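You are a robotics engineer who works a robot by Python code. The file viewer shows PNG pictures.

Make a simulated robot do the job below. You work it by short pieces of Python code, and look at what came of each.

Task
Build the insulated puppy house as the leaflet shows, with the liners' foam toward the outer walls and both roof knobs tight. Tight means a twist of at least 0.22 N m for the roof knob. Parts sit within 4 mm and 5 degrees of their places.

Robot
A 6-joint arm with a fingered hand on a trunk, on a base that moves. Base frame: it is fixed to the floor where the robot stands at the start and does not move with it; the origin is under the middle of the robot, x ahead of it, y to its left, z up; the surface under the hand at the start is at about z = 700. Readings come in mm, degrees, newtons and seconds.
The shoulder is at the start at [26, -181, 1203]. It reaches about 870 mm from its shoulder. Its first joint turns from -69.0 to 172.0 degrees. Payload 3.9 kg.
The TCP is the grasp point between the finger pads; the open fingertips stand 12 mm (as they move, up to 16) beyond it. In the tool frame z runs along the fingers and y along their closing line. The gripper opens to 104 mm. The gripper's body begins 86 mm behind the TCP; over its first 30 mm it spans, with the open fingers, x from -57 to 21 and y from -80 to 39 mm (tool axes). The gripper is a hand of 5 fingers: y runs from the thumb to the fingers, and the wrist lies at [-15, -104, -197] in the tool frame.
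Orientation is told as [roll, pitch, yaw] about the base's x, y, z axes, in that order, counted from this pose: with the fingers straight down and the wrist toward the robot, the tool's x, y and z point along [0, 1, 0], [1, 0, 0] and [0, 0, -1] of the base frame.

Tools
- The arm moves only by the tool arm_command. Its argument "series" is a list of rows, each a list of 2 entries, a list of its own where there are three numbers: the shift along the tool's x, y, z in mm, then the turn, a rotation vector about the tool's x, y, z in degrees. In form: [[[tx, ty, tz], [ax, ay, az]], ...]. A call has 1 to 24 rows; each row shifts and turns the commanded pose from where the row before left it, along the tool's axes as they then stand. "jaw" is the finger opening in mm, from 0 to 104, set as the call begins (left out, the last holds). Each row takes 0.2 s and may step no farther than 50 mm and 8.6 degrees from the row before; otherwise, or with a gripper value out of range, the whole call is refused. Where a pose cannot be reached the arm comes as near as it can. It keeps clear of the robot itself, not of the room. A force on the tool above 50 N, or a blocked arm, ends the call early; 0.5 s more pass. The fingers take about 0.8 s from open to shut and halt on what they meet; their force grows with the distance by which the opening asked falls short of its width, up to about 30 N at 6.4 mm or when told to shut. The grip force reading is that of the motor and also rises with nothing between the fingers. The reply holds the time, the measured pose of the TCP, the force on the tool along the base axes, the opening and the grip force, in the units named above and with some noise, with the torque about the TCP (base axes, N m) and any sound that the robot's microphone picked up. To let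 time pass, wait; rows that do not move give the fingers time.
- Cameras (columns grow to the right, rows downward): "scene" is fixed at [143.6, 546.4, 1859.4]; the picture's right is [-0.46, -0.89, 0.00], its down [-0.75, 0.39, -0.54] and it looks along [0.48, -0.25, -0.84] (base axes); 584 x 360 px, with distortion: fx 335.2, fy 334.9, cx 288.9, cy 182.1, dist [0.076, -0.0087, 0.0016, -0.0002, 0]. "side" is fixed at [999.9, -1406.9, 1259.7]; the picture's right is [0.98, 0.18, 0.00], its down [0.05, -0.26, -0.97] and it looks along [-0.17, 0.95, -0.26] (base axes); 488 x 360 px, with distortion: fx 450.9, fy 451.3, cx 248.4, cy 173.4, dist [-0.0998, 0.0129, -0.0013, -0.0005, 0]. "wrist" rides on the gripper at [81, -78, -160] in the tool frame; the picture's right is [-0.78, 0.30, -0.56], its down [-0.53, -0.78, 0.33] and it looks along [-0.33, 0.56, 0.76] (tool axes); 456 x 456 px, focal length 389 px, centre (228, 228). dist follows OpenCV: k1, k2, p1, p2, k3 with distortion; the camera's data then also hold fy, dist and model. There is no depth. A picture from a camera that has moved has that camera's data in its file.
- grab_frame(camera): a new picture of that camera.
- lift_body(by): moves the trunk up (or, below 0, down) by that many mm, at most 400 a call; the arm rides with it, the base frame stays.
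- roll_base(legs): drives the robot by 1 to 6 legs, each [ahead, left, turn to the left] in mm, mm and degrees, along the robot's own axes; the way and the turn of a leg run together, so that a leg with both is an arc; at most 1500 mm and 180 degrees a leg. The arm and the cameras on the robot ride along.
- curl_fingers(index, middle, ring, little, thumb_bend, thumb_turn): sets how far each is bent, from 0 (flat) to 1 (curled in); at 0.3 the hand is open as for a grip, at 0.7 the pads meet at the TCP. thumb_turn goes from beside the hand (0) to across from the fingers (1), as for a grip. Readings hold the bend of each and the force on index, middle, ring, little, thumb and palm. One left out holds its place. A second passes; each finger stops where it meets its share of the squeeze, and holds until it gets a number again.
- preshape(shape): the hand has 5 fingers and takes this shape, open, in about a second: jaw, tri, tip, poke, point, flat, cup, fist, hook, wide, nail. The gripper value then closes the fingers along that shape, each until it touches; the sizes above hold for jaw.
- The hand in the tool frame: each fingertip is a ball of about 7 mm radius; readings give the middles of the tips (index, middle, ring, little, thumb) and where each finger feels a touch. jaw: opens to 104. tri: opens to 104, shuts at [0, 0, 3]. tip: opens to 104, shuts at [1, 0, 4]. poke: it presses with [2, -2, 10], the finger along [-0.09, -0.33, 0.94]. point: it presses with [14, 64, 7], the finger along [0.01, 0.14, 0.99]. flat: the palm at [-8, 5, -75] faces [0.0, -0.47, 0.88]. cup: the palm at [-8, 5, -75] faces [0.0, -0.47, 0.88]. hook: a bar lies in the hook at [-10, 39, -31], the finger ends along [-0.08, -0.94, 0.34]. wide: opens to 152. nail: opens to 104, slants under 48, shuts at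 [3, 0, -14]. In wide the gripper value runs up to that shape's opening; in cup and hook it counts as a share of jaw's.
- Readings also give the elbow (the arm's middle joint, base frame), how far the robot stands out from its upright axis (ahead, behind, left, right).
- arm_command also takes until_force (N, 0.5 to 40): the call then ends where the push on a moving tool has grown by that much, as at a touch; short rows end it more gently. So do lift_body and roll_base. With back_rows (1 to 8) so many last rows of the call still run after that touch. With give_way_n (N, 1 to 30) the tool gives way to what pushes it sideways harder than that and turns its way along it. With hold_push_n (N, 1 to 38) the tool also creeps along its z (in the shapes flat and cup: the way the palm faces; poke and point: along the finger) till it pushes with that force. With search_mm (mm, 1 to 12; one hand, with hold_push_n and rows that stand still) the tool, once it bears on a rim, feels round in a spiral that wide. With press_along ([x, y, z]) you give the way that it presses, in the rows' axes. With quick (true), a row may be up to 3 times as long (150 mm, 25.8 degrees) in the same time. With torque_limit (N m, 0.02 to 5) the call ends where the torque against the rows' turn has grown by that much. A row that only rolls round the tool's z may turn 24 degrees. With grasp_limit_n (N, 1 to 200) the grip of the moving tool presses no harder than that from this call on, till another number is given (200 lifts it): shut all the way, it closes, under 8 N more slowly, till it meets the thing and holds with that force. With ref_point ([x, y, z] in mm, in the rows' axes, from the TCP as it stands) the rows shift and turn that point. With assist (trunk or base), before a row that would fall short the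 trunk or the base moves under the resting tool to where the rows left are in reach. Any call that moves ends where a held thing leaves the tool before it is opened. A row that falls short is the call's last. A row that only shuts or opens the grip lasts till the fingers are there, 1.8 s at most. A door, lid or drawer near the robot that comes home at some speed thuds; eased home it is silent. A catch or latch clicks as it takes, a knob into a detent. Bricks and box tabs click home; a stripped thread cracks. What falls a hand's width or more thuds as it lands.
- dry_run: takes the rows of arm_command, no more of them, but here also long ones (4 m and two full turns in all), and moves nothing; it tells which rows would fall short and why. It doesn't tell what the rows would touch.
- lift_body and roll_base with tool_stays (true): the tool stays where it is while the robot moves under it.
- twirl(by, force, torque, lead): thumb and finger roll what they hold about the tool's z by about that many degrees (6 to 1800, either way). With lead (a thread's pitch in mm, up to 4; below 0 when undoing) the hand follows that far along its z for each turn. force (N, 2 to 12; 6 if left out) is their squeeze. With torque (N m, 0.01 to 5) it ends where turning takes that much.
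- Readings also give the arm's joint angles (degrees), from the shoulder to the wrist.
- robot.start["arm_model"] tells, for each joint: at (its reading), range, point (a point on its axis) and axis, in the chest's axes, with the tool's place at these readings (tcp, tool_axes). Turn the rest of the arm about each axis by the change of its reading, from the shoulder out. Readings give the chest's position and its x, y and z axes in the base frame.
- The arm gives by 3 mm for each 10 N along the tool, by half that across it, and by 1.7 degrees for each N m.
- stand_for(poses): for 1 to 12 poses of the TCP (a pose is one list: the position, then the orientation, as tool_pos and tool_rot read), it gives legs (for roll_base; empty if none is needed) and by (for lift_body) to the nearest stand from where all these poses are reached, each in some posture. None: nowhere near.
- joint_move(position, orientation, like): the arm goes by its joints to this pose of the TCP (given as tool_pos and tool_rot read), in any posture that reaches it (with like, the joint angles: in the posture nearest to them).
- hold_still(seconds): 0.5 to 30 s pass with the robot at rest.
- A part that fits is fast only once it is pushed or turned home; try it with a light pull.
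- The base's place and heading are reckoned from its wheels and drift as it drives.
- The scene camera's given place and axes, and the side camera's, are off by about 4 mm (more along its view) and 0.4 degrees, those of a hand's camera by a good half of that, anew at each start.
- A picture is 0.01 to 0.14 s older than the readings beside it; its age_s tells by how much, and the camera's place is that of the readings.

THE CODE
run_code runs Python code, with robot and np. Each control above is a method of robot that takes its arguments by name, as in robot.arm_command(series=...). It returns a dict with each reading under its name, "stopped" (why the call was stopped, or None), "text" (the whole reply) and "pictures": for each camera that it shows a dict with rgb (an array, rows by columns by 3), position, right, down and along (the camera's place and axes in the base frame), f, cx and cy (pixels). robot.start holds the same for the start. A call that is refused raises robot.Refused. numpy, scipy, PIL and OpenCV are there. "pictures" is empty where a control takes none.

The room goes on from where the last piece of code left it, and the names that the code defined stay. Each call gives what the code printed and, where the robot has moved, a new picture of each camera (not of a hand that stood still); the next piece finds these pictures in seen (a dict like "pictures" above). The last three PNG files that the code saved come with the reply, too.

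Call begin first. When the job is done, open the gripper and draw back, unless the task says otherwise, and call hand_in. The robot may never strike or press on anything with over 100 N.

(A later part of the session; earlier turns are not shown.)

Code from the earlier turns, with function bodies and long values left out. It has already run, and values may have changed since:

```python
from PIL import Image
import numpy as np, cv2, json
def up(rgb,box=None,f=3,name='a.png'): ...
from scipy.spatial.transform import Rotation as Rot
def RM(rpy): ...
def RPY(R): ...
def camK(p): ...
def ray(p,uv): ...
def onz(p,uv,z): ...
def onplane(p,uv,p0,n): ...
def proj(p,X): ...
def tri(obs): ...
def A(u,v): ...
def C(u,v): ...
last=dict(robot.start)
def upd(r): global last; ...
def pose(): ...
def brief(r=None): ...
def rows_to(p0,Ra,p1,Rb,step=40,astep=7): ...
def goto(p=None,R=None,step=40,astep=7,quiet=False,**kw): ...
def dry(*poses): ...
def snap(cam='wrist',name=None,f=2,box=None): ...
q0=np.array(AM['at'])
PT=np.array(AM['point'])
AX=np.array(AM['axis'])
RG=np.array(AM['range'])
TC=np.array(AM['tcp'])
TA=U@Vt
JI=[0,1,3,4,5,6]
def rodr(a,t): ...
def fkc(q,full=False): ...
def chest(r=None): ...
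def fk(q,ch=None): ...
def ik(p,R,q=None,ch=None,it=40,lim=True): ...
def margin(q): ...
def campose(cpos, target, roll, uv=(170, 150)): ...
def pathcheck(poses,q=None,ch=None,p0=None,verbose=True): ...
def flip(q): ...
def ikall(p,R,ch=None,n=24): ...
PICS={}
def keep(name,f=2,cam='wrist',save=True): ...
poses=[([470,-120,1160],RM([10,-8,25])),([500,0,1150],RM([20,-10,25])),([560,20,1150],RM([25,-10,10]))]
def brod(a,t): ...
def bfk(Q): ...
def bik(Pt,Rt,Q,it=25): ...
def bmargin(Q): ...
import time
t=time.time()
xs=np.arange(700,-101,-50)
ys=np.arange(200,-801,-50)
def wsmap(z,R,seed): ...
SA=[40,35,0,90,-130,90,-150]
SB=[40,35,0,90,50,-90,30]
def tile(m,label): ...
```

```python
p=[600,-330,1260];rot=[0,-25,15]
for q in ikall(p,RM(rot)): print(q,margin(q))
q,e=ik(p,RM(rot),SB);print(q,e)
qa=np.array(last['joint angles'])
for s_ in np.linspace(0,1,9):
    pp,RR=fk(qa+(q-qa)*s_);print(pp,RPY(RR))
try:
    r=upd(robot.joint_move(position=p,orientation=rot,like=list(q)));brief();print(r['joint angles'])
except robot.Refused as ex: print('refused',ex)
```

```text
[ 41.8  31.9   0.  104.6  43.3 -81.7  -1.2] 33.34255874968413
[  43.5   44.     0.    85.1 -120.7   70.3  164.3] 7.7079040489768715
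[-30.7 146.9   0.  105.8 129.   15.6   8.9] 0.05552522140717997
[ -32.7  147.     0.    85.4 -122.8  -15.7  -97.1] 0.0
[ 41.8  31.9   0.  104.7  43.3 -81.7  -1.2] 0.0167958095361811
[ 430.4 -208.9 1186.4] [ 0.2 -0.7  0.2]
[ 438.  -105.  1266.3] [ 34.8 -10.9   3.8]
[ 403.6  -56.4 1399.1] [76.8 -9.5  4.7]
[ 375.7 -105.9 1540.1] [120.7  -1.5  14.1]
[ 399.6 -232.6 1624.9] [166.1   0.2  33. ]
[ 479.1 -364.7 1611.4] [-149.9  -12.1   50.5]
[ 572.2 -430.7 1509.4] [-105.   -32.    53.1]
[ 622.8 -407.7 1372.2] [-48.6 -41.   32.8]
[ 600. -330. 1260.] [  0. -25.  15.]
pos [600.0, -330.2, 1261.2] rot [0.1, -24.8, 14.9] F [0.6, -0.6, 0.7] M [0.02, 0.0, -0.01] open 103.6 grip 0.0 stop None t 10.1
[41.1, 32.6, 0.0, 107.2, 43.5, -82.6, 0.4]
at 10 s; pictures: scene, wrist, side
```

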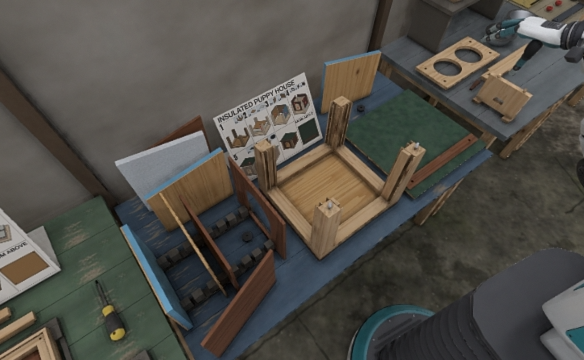

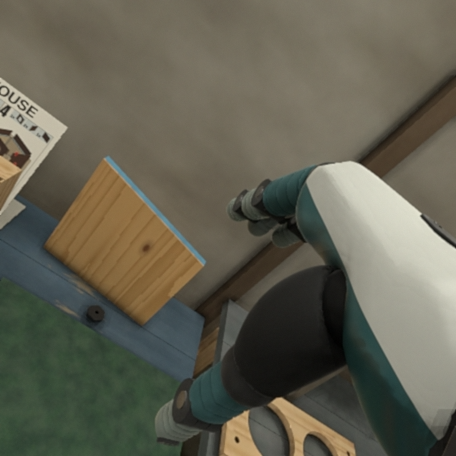

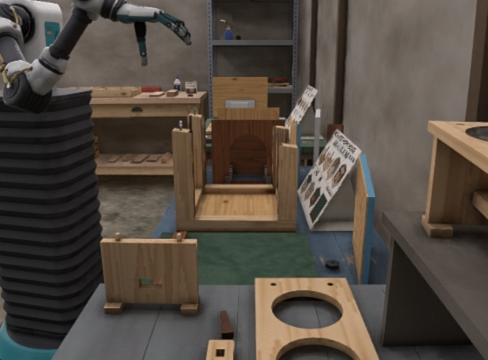

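```python
LOG=[]
def upd(r):
    global last
    last=r
    if 'joint angles' in r: LOG.append((r['joint angles'],r['chest position'],r['chest axes'],r['tool_pos'],r['tool_rot'],r['wrist_force']))
    return r
upd(last);keep('a0',save=False)
poses=[([620,-250,1180],RM([0,0,30])),([620,-130,1170],RM([10,0,40])),([640,-30,1160],RM([20,-5,20]))]
pathcheck(poses);dry(*poses)
```

```text
[ 620. -250. 1180.] [ 0.  0. 30.] q [  54.6   10.8    0.    81.8   28.3 -103.3  -22.2] err 0.1 margin 11.7
   [ 620. -130. 1170.] [10.  0. 40.] q [  57.2    0.1    0.    75.4   30.8 -105.1  -21.2] err 0.1 margin 9.9
   [ 640.  -30. 1160.] [20. -5. 20.] q [ 51.6 -12.    0.   78.6  17.3 -91.5  -0.5] err 0.1 margin 9.9
every row is in reach
fingertips at the last pose, as now bent (base frame): [[692.0, -4.0, 1163.0], [699.0, -18.0, 1157.0], [705.0, -34.0, 1155.0], [709.0, -55.0, 1167.0], [585.0, -49.0, 1152.0]]
at 10 s; pictures: scene, wrist, side
```

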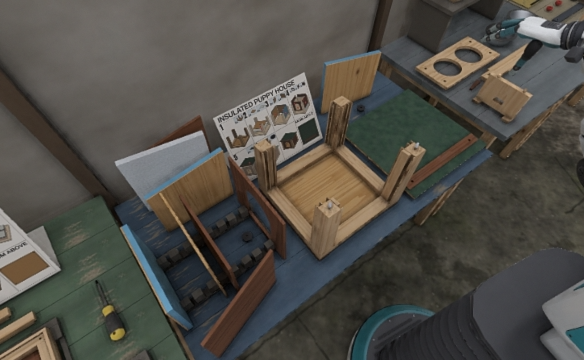

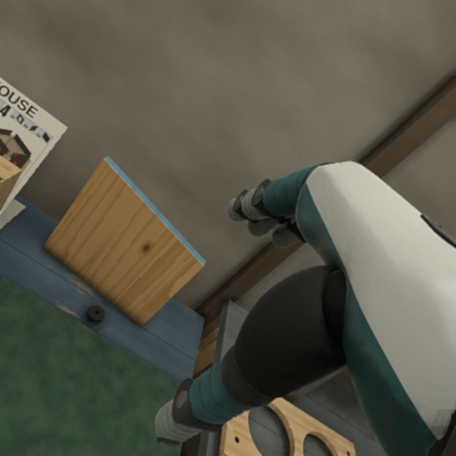

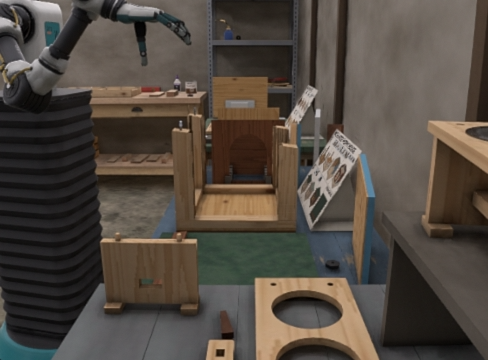

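```python
for i,(p,R) in enumerate(poses):
    goto(p,R);print(last['elbow']);keep('a%d'%(i+1))
```

```text
pos [621.2, -250.7, 1181.6] rot [-0.1, -0.2, 29.9] F [0.3, 0.3, 0.6] M [0.03, 0.01, -0.01] open 103.6 grip 0.1 stop None t 11.6
   | joints allow a turn about the tool's z of: [140.0, -50.0]
[288.9, -241.8, 1189.1]
pos [618.1, -129.7, 1169.8] rot [9.9, 0.0, 40.1] F [0.0, 0.5, -0.1] M [-0.03, 0.03, -0.03] open 103.6 grip 0.1 stop None t 13.1
   | joints allow a turn about the tool's z of: [130.0, -50.0]
[300.3, -179.1, 1196.7]
pos [637.6, -29.6, 1156.6] rot [20.1, -4.7, 20.2] F [-0.4, -0.3, 0.3] M [-0.04, -0.01, -0.01] open 103.6 grip 0.1 stop None t 14.4
   | joints allow a turn about the tool's z of: [20.0, -60.0]
[275.2, -108.9, 1173.4]
at 14 s; pictures: scene, wrist, side, a1.png, a2.png, a3.png
```

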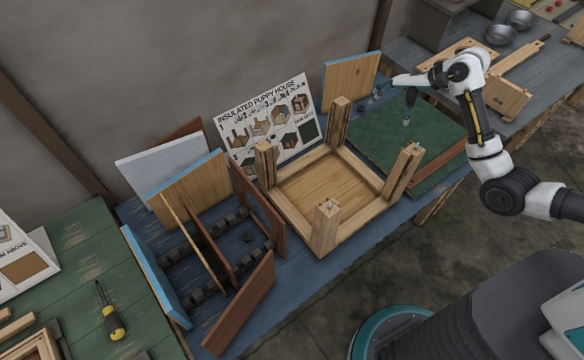

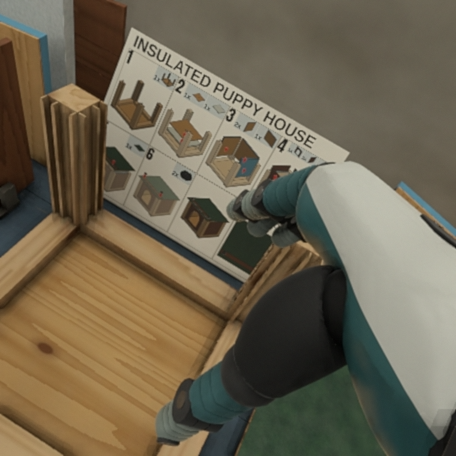

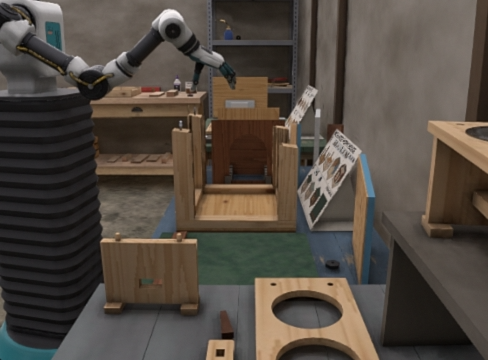

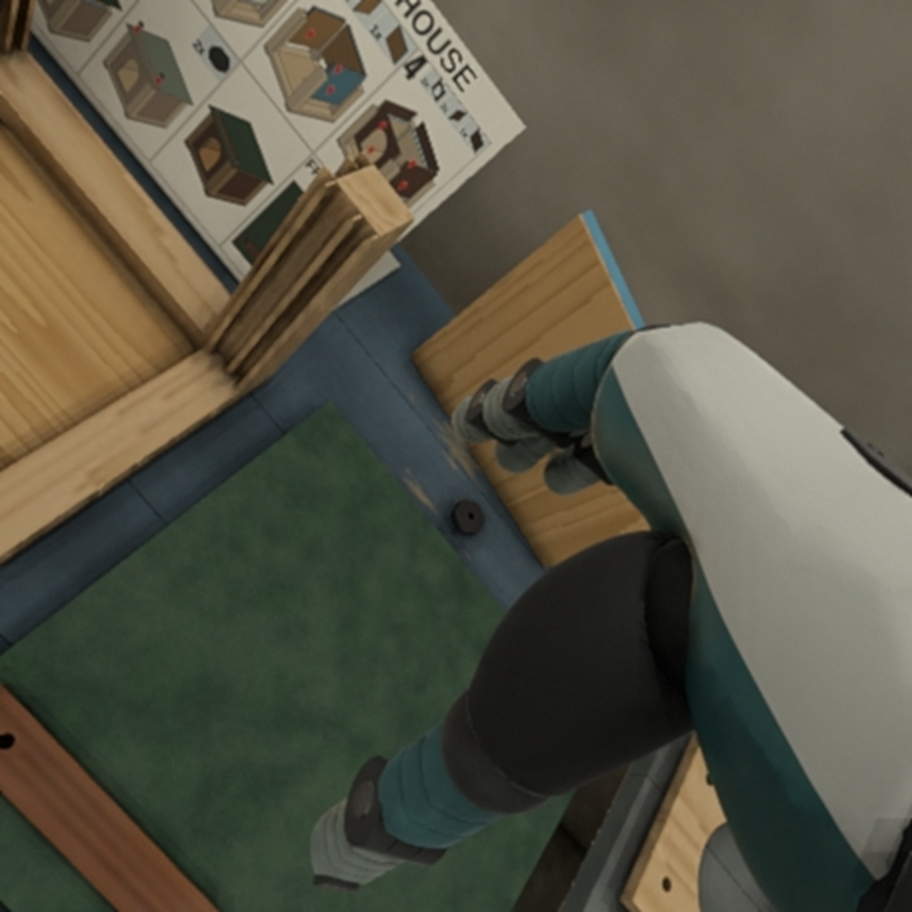

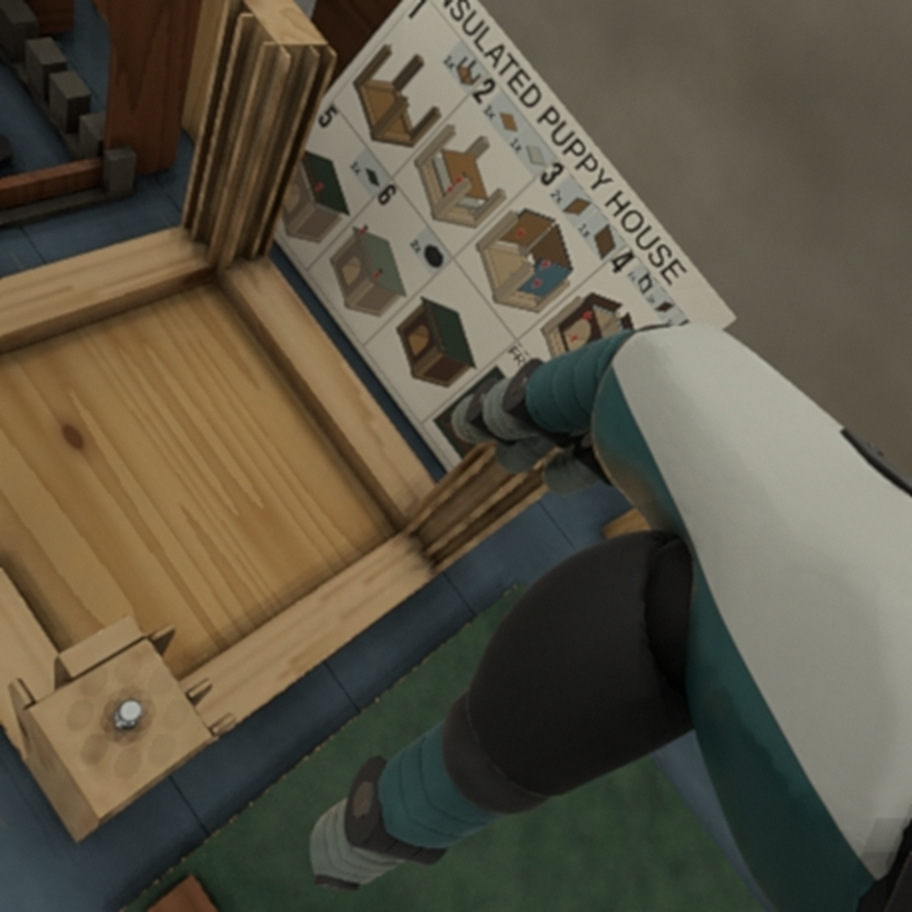

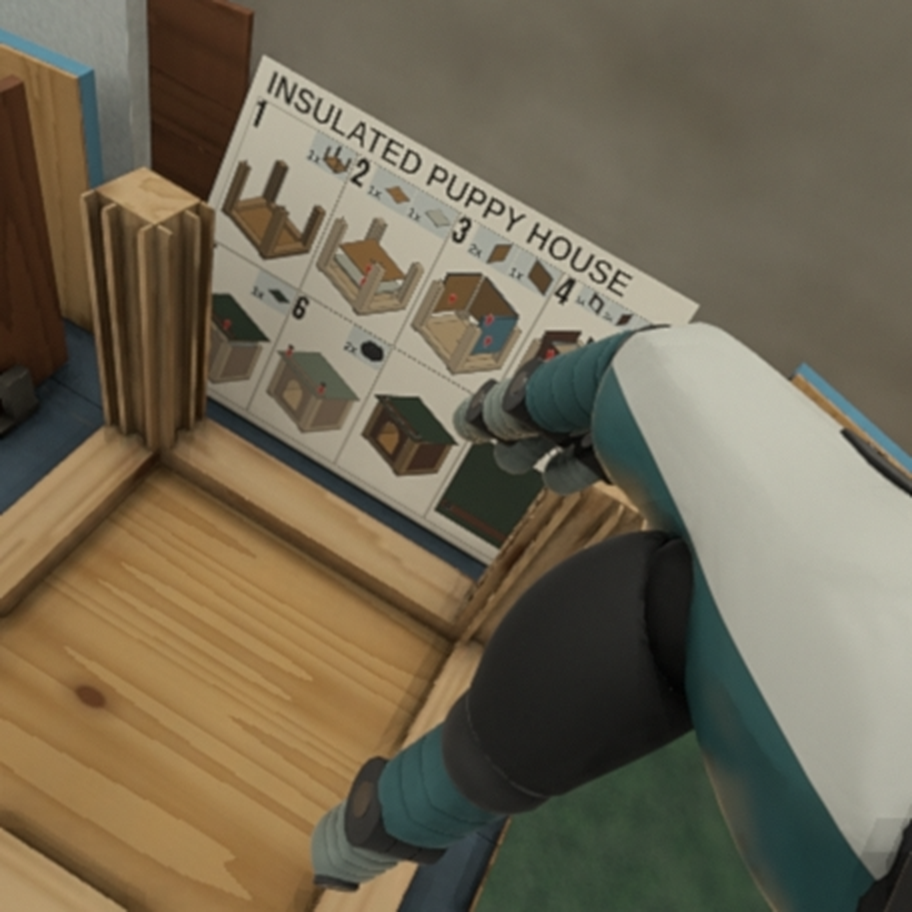

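```python
TH=9.7
def Tm(): 
    c,s=np.cos(np.radians(TH)),np.sin(np.radians(TH));return np.array([[c,-s,0],[s,c,0],[0,0,1]])
def T2B(p): return Tm()@np.array(p,float)
def B2T(p): return Tm().T@np.array(p,float)
def drive(u,v,h,**kw):
    # straight shift, then a turn on the spot; (u,v,h) in the table frame
    x,y,hd=last['robot x, y, heading'];t=T2B([u,v,0])
    d=t[:2]-[x,y];c,s=np.cos(np.radians(hd)),np.sin(np.radians(hd))
    legs=[]
    if np.linalg.norm(d)>3: legs.append([float(c*d[0]+s*d[1]),float(-s*d[0]+c*d[1]),0.])
    dh=(h+TH-hd+180)%360-180
    if abs(dh)>0.7: legs.append([0.,0.,float(dh)])
    if not legs: return last
    r=upd(robot.roll_base(legs=legs,**kw));brief();x,y,hd=r['robot x, y, heading'];print('base T',B2T([x,y,0])[:2],round(hd-TH,1));return r
goto([600,-300,1260],RM([10,-15,0]))
drive(90,90,40)
```

```text
pos [602.5, -298.6, 1261.2] rot [10.4, -15.2, -0.1] F [-0.7, 0.3, 1.0] M [-0.01, -0.03, 0.01] open 103.6 grip 0.1 stop None t 16.5
   | joints allow a turn about the tool's z of: [80.0, -80.0]
pos [681.9, 380.7, 1263.3] rot [10.0, -15.2, 50.3] F [0.1, 0.3, 0.4] M [-0.04, -0.02, -0.03] open 103.6 grip 0.0 stop None t 20.5
base T [88.2 93.1] 40.5
at 21 s; pictures: scene, wrist, side
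```

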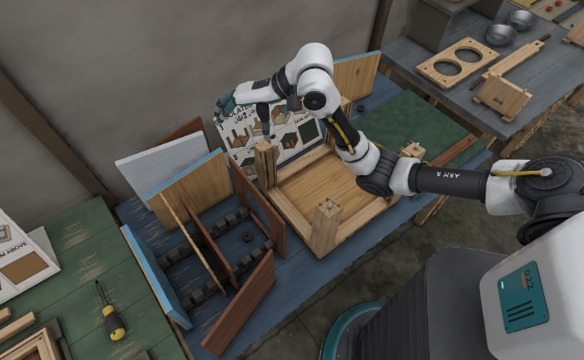

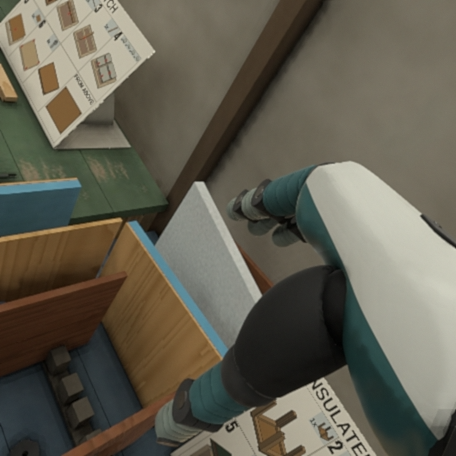

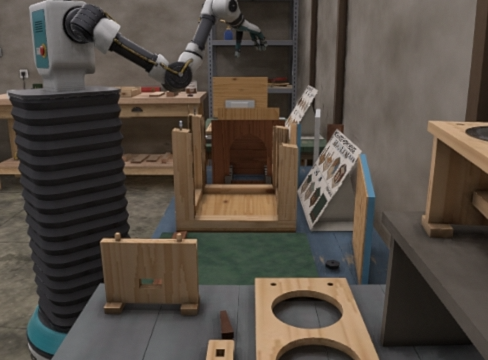

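```python
keep('b0',save=False)
def RT(r,p,y): return RM([r,p,y+TH])
for cp in [(720,130,1230),(760,130,1190),(790,140,1160)]:
  for roll in (0,30,50):
    p,R=campose(np.array(cp,float),(990,140,830),roll,(190,140))
    print(cp,roll,end='');q,e,m=pathcheck([(p,R)]);c,Rc=chest();print('      elbow',c+Rc@fkc(q,True)[2][2])
```

```text
(720, 130, 1230) 0   [ 784.7   67.6 1056.3] [ 1.9  9.9 13.2] q [ 10.8  61.2   0.   90.1  46.5 -78.7  38.1] err 0.1 margin 19.7
      elbow [ 467.7 -143.9 1206.8]
(720, 130, 1230) 30   [ 761.8   98.2 1041.6] [18.9  9.9 -8.9] q [ -6.5  69.3   0.  100.6  46.6 -64.1  82.6] err 0.1 margin 21.0
      elbow [ 455.2 -189.4 1237.6]
(720, 130, 1230) 50   [ 755.   124.5 1037.7] [ 29.7  13.4 -23.3] q [ -7.3  64.1   0.  104.3  37.3 -64.7 105.8] err 0.0 margin 21.8
      elbow [ 443.  -185.7 1210. ]
(760, 130, 1190) 0   [ 820.8   67.8 1014.8] [ 2.2 11.4 13.6] q [ 23.8  50.2   0.   71.8  37.9 -77.7  23.6] err 0.1 margin 20.5
      elbow [ 474.5  -79.7 1176.2]
(760, 130, 1190) 30   [ 797.3   98.3 1000.7] [18.6 11.3 -8.6] q [  9.1  53.7   0.   84.9  40.1 -68.9  64.5] err 0.0 margin 21.6
      elbow [ 450.9 -127.9 1168.9]
(760, 130, 1190) 50   [790.2 124.6 996.9] [ 29.   14.7 -23.1] q [  5.2  51.2   0.   89.6  33.9 -66.1  89.3] err 0.0 margin 22.5
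      elbow [ 436.8 -131.5 1154. ]
(790, 140, 1160) 0   [843.8  75.2 983.5] [ 2.5 12.7 11.2] q [ 34.6  43.6   0.   54.8  30.3 -73.5  17.1] err 0.1 margin 20.8
      elbow [ 484.9  -26.1 1177.9]
(790, 140, 1160) 30   [821.3 106.7 969.9] [ 18.3  12.7 -11.1] q [ 19.3  45.6   0.   71.4  33.7 -68.5  57.5] err 0.0 margin 22.1
      elbow [ 455.9  -74.4 1149.2]
(790, 140, 1160) 50   [815.2 133.2 966.2] [ 28.4  16.  -25.8] q [ 14.8  43.4   0.   76.9  28.8 -65.6  82.6] err 0.0 margin 23.0
      elbow [ 439.9  -79.7 1132.9]
at 21 s; pictures: none, as the robot has not moved
```

```python
p,R=campose(np.array((760,130,1190),float),(990,140,830),0,(190,140))
goto([p[0]-30,p[1]+20,1200],R);keep('b1',save=False)
goto(p,R);keep('b2',3)
p,R=campose(np.array((780,90,1170),float),(1010,50,860),0,(190,110))
pathcheck([(p,R)])
```

```text
pos [792.5, 87.3, 1198.9] rot [2.2, 11.3, 14.0] F [0.1, -0.6, -0.1] M [0.01, -0.03, 0.04] open 103.6 grip 0.0 stop None t 23.4
   | joints allow a turn about the tool's z of: [20.0, -70.0]
pos [818.1, 68.0, 1013.1] rot [2.2, 11.3, 13.5] F [0.2, 0.0, 0.4] M [0.0, 0.03, 0.03] open 103.6 grip 0.1 stop None t 24.9
   | joints allow a turn about the tool's z of: [80.0, -50.0]
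   [824.6  10.4 997. ] [ 1.3 10.1 -2.7] q [ 14.5  55.2   0.   73.5  36.4 -74.1  41.7] err 0.0 margin 38.6
at 25 s; pictures: scene, wrist, side, b2.png
```

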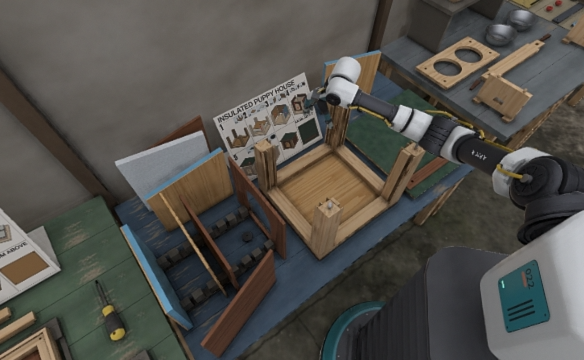

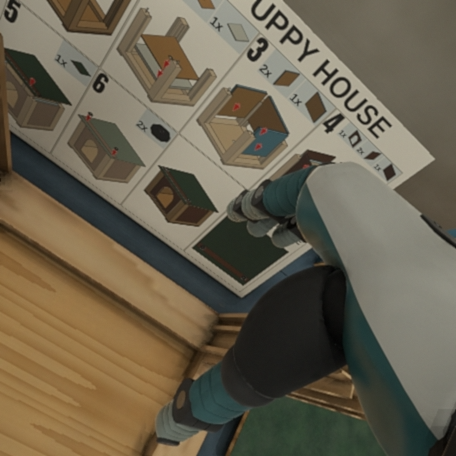

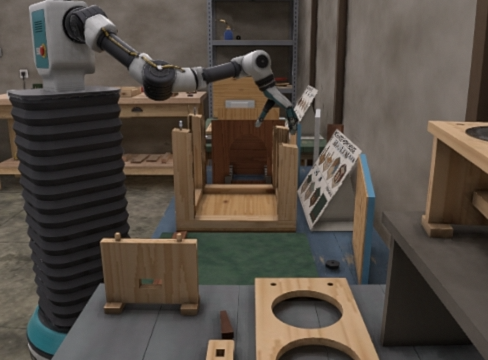

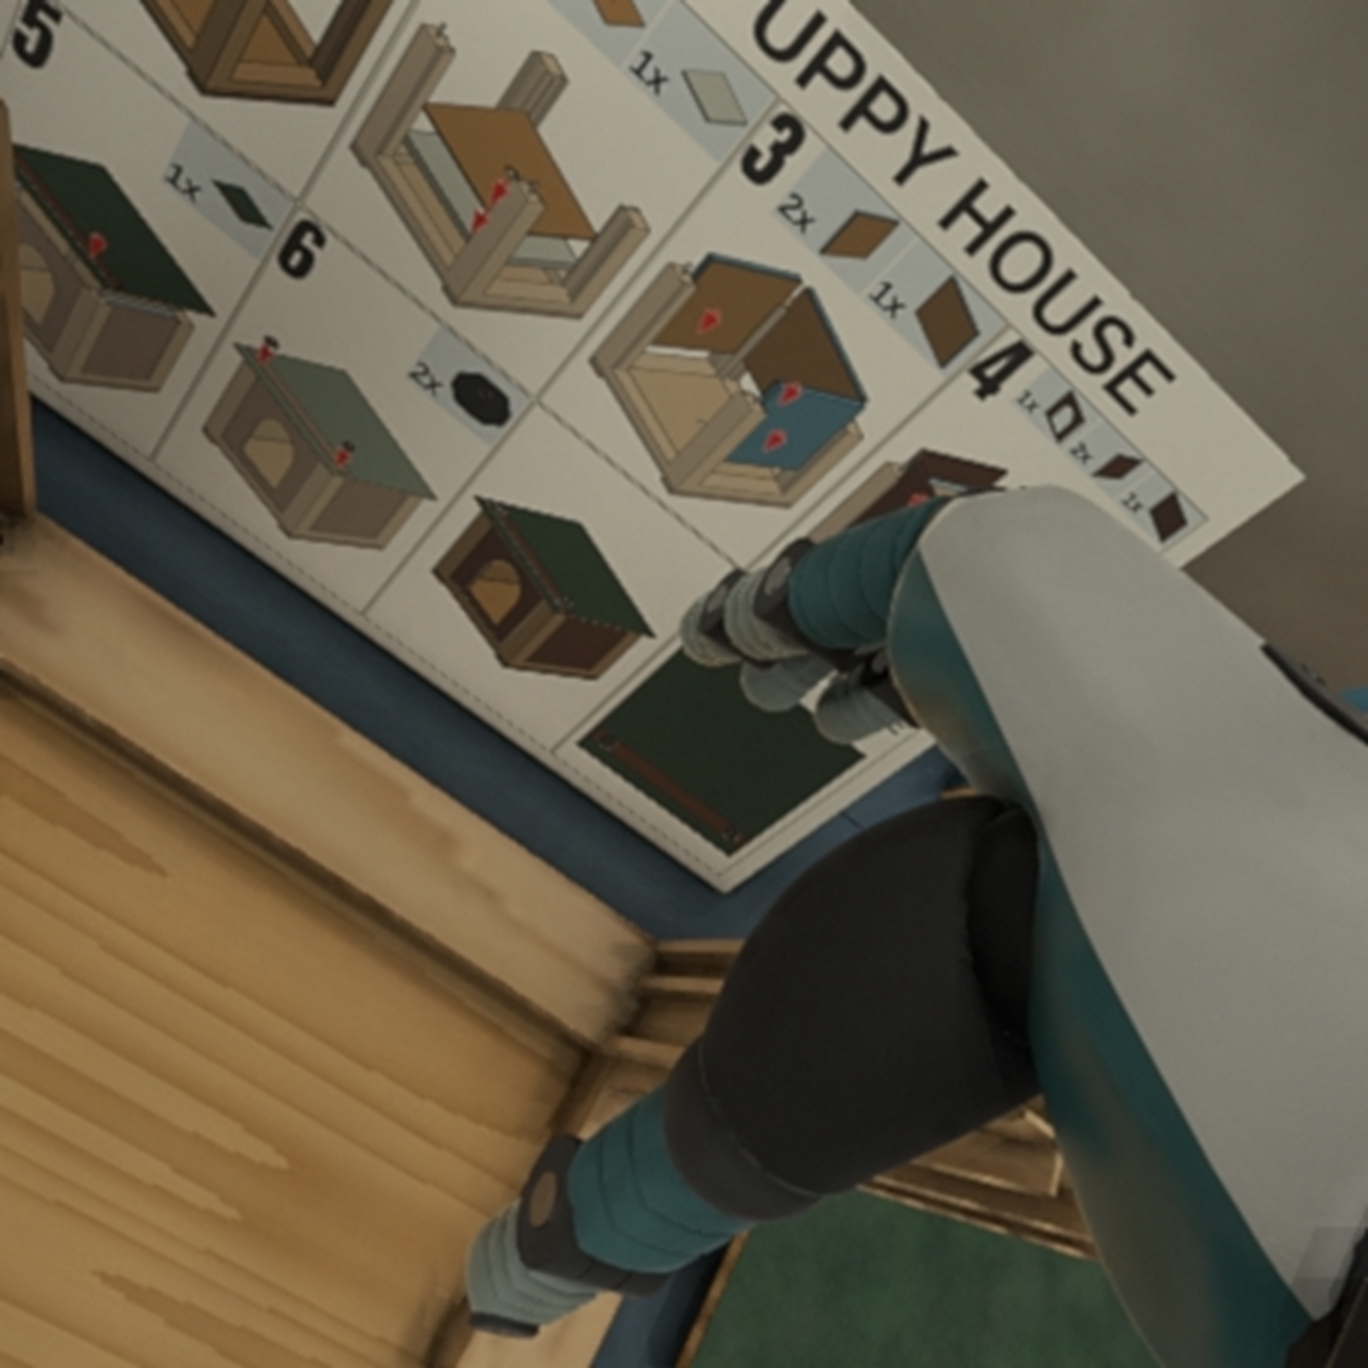

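```python
p,R=campose(np.array((770,110,1190),float),(1030,40,890),0,(170,110))
print(p,RPY(R));pathcheck([(p,R)])
p[2]=max(p[2],1030)
goto(p,R);keep('b3',save=False)
p,R=campose(np.array((770,150,1190),float),(985,230,850),0,(200,130));p[2]=max(p[2],1030)
pathcheck([(p,R)]);goto(p,R);keep('b4',save=False)
def rectify(p,O,ex,ey,w,h,s=3):
    X,Y=np.meshgrid(np.arange(int(w*s))/s,np.arange(int(h*s))/s)
    W=np.array(O,float)+X[...,None]*np.array(ex)+Y[...,None]*np.array(ey)
    K,d,Rc,c=camK(p);Cc=(W-c)@Rc.T
    x=Cc[...,0]/Cc[...,2];y=Cc[...,1]/Cc[...,2];r2=x*x+y*y;k=1+d[0]*r2+d[1]*r2*r2
    xd=x*k+2*d[2]*x*y+d[3]*(r2+2*x*x);yd=y*k+d[2]*(r2+2*y*y)+2*d[3]*x*y
    mx=(K[0,0]*xd+K[0,2]).astype(np.float32);my=(K[1,1]*yd+K[1,2]).astype(np.float32);mx[Cc[...,2]<=0]=-10
    return cv2.remap(np.asarray(p['rgb']).astype(np.uint8),mx,my,cv2.INTER_CUBIC)
h=lambda u,v,f=2:((u+.5)/f-.5,(v+.5)/f-.5)
TRc=tri([(PICS['a1'],h(525,127)),(PICS['a2'],h(735,319)),(PICS['a3'],h(698,305))]);print(TRc,B2T(TRc[0]))
ex=T2B([0,-1,0]);BRc=onz(PICS['b2'],h(724,892,3),702);ey=BRc-TRc[0];print(B2T(BRc));ey-=ex*(ey@ex);L=np.linalg.norm(ey);ey/=L
for n in ('b3','b4'):
    Image.fromarray(rectify(PICS[n],TRc[0]-ex*400-ey*10,ex,ey,420,L+20,3.3)).save(n+'.png')
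```

```text
[ 821.8   18.3 1025.2] [  0.3   3.4 -10.9]
   [ 821.8   18.3 1025.2] [  0.3   3.4 -10.9] q [ 10.7  55.9   0.   82.6  27.7 -77.6  56.6] err 0.0 margin 37.4
pos [823.5, 17.9, 1030.7] rot [0.2, 3.6, -11.2] F [-1.1, 0.4, -0.2] M [0.0, 0.0, 0.01] open 103.6 grip 0.1 stop None t 26.1
   | joints allow a turn about the tool's z of: [80.0, -90.0]
   [ 845.3  109.  1030. ] [ 2.4 11.9 31.6] q [ 43.   42.8   0.   53.3  35.1 -78.9  -4.8] err 0.1 margin 36.1
pos [845.5, 110.0, 1030.3] rot [2.4, 11.9, 31.8] F [0.1, 0.0, -1.3] M [0.01, -0.05, 0.02] open 103.6 grip 0.0 stop None t 28.2
   | joints allow a turn about the tool's z of: [80.0, -20.0]
(array([1111.5,  -12.1,  953.3]), array([1.8, 1.9, 0.6])) [1093.5 -199.2  953.3]
[ 926.2 -220.8  702. ]
at 28 s; pictures: scene, wrist, side, b3.png, b4.png
```

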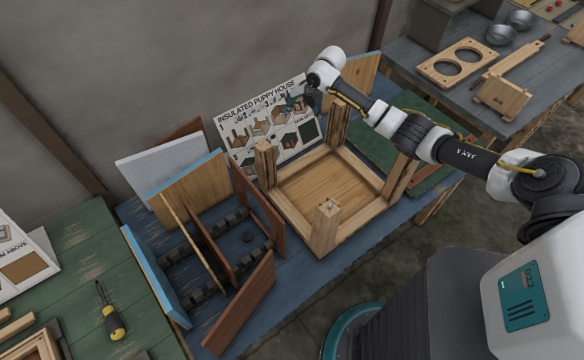

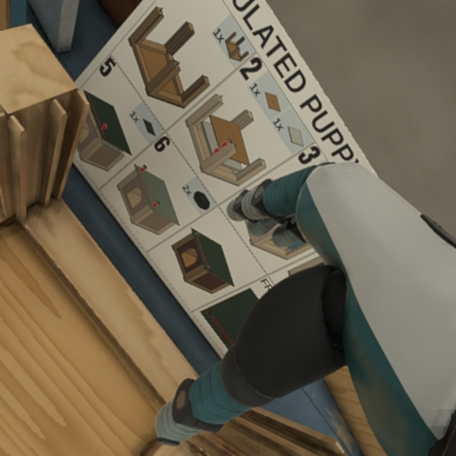

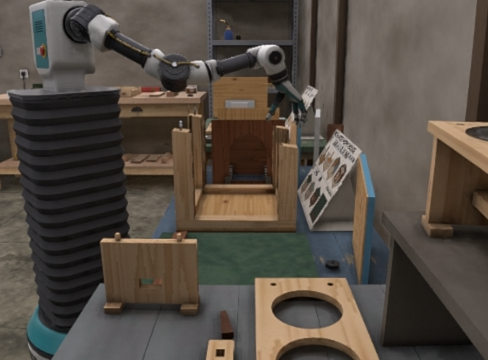

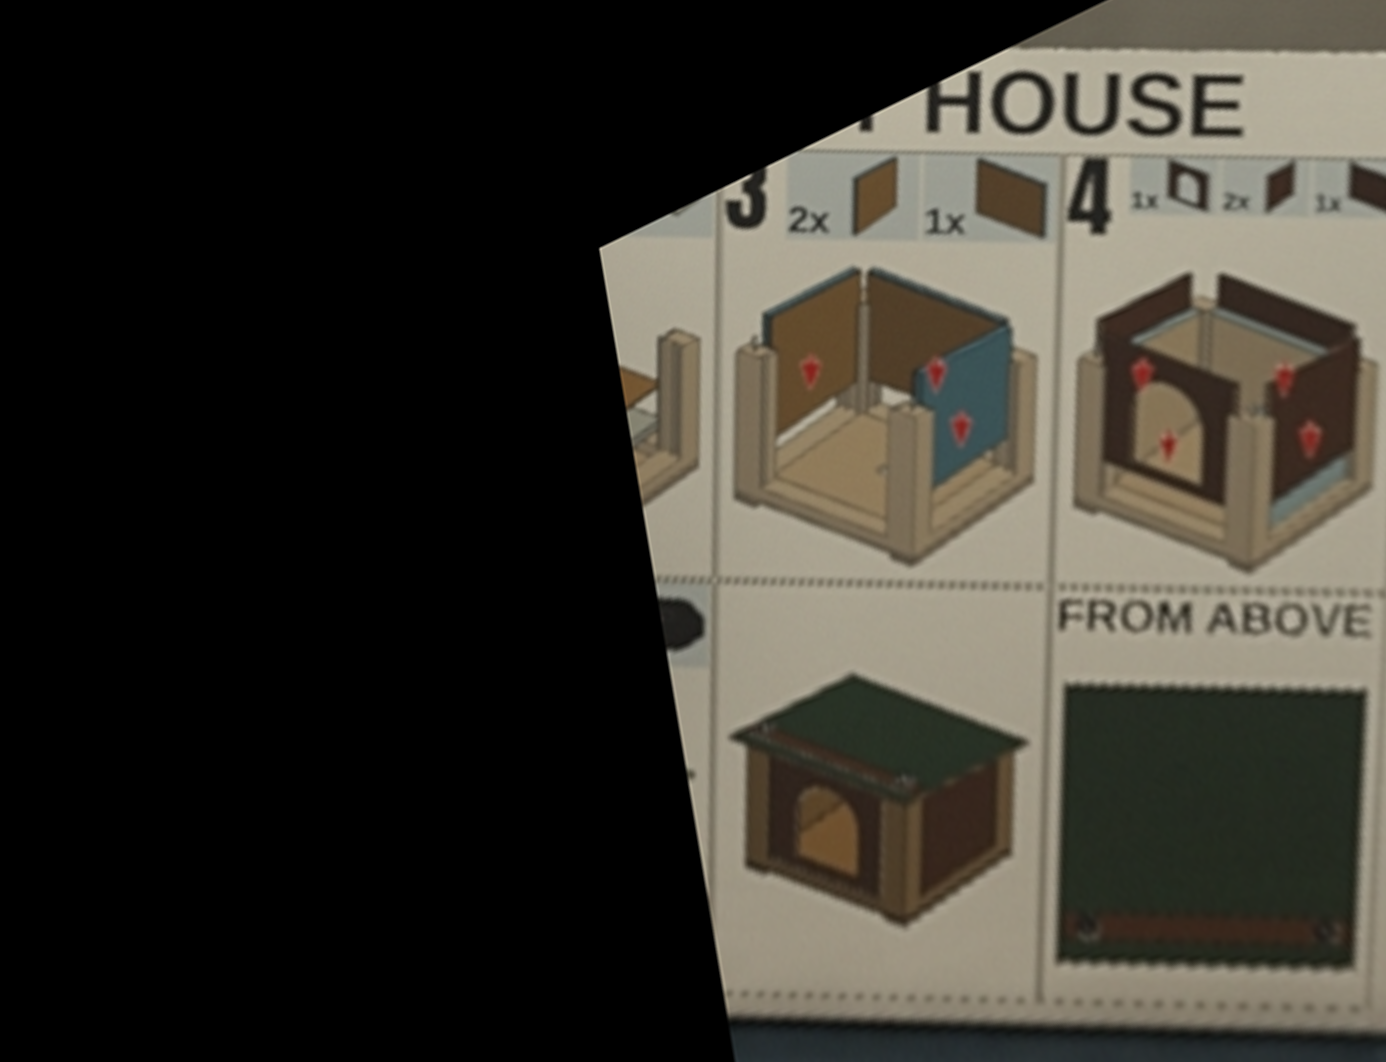

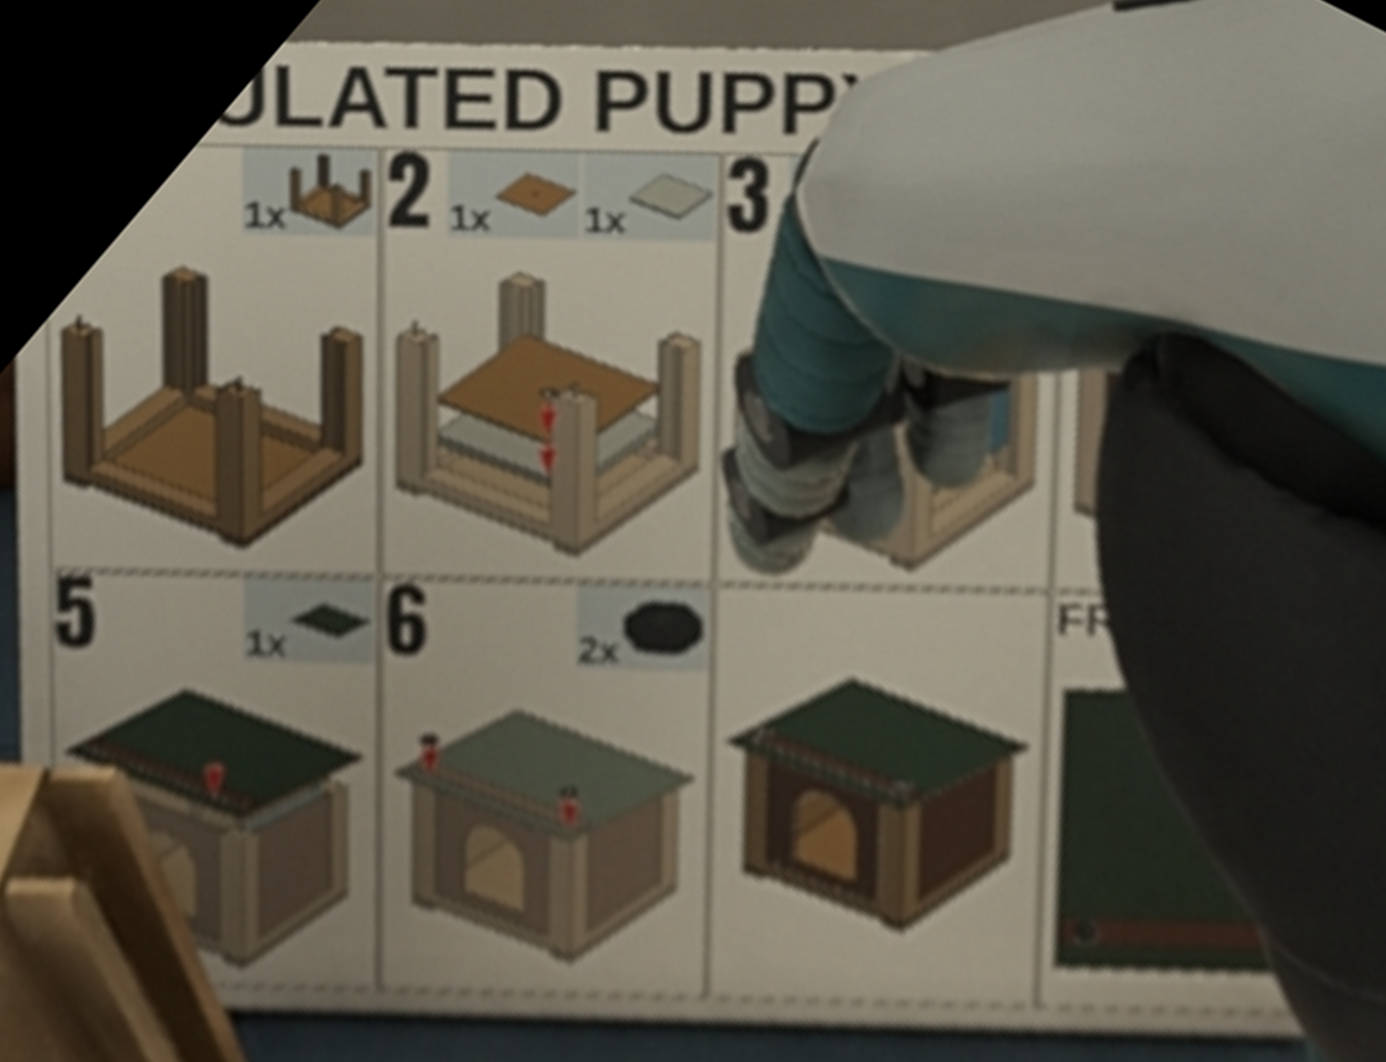

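```python
p0_,Ra=pose();goto([820,110,1200],Ra)
def look(cT,tT,roll,uv=(170,170)): return campose(T2B(cT),T2B(tT),roll,uv)
cands=[((640,150,1400),(760,430,850),0),((600,250,1400),(720,480,850),0),((560,300,1400),(900,480,850),0),((700,250,1400),(950,450,850),0)]
for c_,t_,_ in cands:
  for roll in (0,30,60,90):
    p,R=look(c_,t_,roll);print(c_,roll,end='');pathcheck([(p,R)])
```

```text
pos [820.9, 113.0, 1201.9] rot [2.4, 11.8, 31.7] F [1.0, 0.9, -0.3] M [0.02, 0.02, -0.02] open 103.6 grip 0.0 stop None t 29.8
   | joints allow a turn about the tool's z of: [100.0, -40.0]
(640, 150, 1400) 0   [ 681.3  303.3 1226.1] [ 2.2  9.9 89. ] q [  60.7   24.3    0.    78.5   42.2 -115.   -29.2] err 25.4 margin 0.0
(640, 150, 1400) 30   [ 653.8  285.2 1212.8] [16.8  9.7 65.1] q [  49.9   32.9    0.    91.6   55.7 -115.     7.6] err 0.6 margin 0.0
(640, 150, 1400) 60   [ 618.9  282.3 1206.7] [30.4 15.4 41.7] q [  37.8   41.6    0.   106.    65.1 -106.    45.8] err 0.0 margin 6.9
(640, 150, 1400) 90   [ 586.   295.4 1209.5] [41.  25.8 19.1] q [ 28.9  45.7   0.  118.6  65.1 -99.7  83.7] err 0.0 margin 7.3
(600, 250, 1400) 0   [ 624.9  378.3 1222.3] [ 3.  13.5 84.8] q [  62.8    9.8    0.    76.8   26.1 -115.   -23.7] err 33.1 margin 0.0
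(600, 250, 1400) 30   [ 595.8  361.6 1210.6] [16.  13.4 60.6] q [  53.3   14.8    0.    92.4   35.4 -115.    12.1] err 36.8 margin 0.0
(600, 250, 1400) 60   [ 560.7  361.  1205.2] [28.1 18.5 36.7] q [  44.5   16.5    0.   106.9   38.6 -115.    47.6] err 33.1 margin 0.0
(600, 250, 1400) 90   [ 529.   376.7 1207.7] [37.5 27.8 13.1] q [  39.6   10.5    0.   116.8   30.1 -115.    77.6] err 45.7 margin 0.0
(560, 300, 1400) 0   [ 604.4  390.4 1233.7] [ 0.9  4.  49.9] q [  54.7    2.     0.    94.     2.7 -115.     1.5] err 10.8 margin 0.0
(560, 300, 1400) 30   [ 572.8  394.5 1218. ] [18.   3.9 26.4] q [  46.5   -0.3    0.   105.5   -0.1 -115.    30.8] err 8.8 margin 0.0
(560, 300, 1400) 60   [ 544.4  414.6 1210.8] [33.8 10.5  3.6] q [  40.7   -8.7    0.   111.1  -11.7 -111.6   56.3] err 3.8 margin 0.0
(560, 300, 1400) 90   [ 526.7  445.3 1214.1] [ 46.5  22.5 -17.6] q [  38.   -20.     0.   109.9  -26.6 -104.4   81.7] err 0.1 margin 0.0
(700, 250, 1400) 0   [ 739.5  373.4 1227.5] [ 1.9  8.7 60.8] q [ 72.6  15.6   0.   52.5  17.6 -99.9 -16.4] err 0.0 margin 9.6
(700, 250, 1400) 30   [ 706.9  370.6 1213.7] [17.   8.5 37. ] q [  59.4   18.4    0.    74.4   23.6 -103.8   18.9] err 0.0 margin 8.7
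(700, 250, 1400) 60   [ 674.9  384.6 1207.4] [31.1 14.4 13.7] q [  50.    17.3    0.    89.4   22.4 -104.5   53.5] err 0.0 margin 8.4
(700, 250, 1400) 90   [ 652.   411.7 1210.3] [42.2 25.2 -8.6] q [  45.9   10.6    0.    96.4   12.5 -105.1   83.9] err 0.0 margin 7.9
at 30 s; pictures: scene, wrist, side
```

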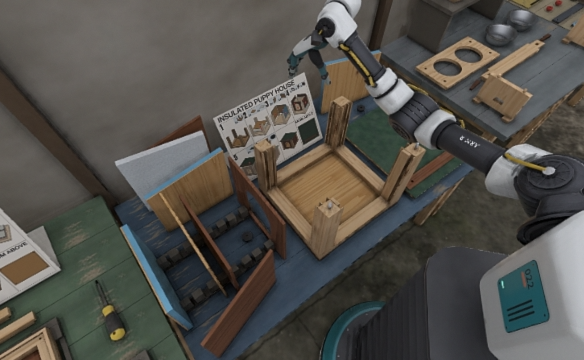

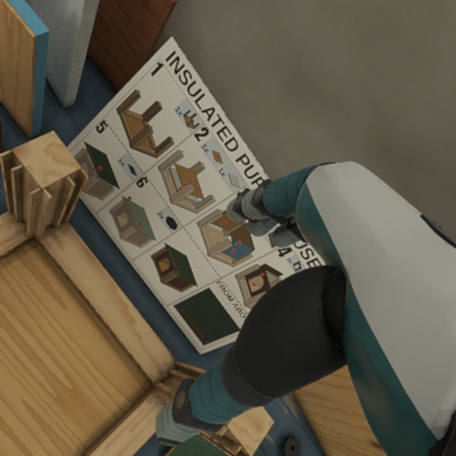

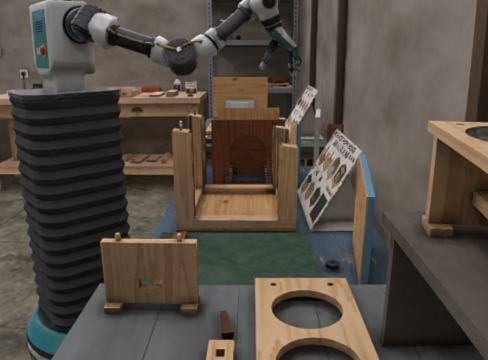

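```python
keep('b5',save=False)
for i,(c_,t_,roll) in enumerate([((740,130,1400),(960,420,850),30),((700,280,1400),(850,480,850),30),((640,150,1400),(700,430,850),60)]):
    p,R=look(c_,t_,roll);q,e,m=pathcheck([(p,R)])
    if e<1: goto(p,R);keep('c%d'%i,2.5)
```

```text
[ 768.2  282.8 1216.5] [17.7  5.3 51.2] q [  62.6   33.     0.    63.7   42.8 -100.8   -1.5] err 0.0 margin 11.9
pos [766.1, 281.2, 1212.9] rot [17.4, 5.4, 51.3] F [0.9, 0.6, -0.2] M [0.01, -0.01, -0.01] open 103.6 grip 0.0 stop None t 31.4
   | joints allow a turn about the tool's z of: [100.0, -40.0]
   [ 689.8  397.9 1210.2] [15.9 14.2 51.3] q [  68.3   14.2    0.    58.2   23.8 -105.3    4.8] err 0.0 margin 9.7
pos [690.5, 397.3, 1211.9] rot [16.0, 14.2, 51.0] F [-0.5, 0.1, -0.1] M [0.02, 0.02, 0.0] open 103.6 grip 0.1 stop None t 32.6
   | joints allow a turn about the tool's z of: [70.0, -40.0]
   [ 613.3  279.4 1206. ] [29.5 16.6 52.6] q [  41.3   40.     0.   100.9   68.9 -110.9   35.2] err 1.0 margin 0.0
pos [660.3, 346.6, 1207.4] rot [21.6, 14.9, 51.9] F [0.2, -0.3, -0.6] M [-0.05, -0.02, 0.02] open 103.6 grip 0.0 stop None t 34.2
   | out of reach, approached as far as the arm can: row 2 (row 2: joint 5 at its end (1 is at the shoulder); short by 14.0 mm and 1.0 degrees)
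   | joints allow a turn about the tool's z of: [0.0, -60.0]
at 34 s; pictures: scene, wrist, side, c0.png, c1.png, c2.png
```

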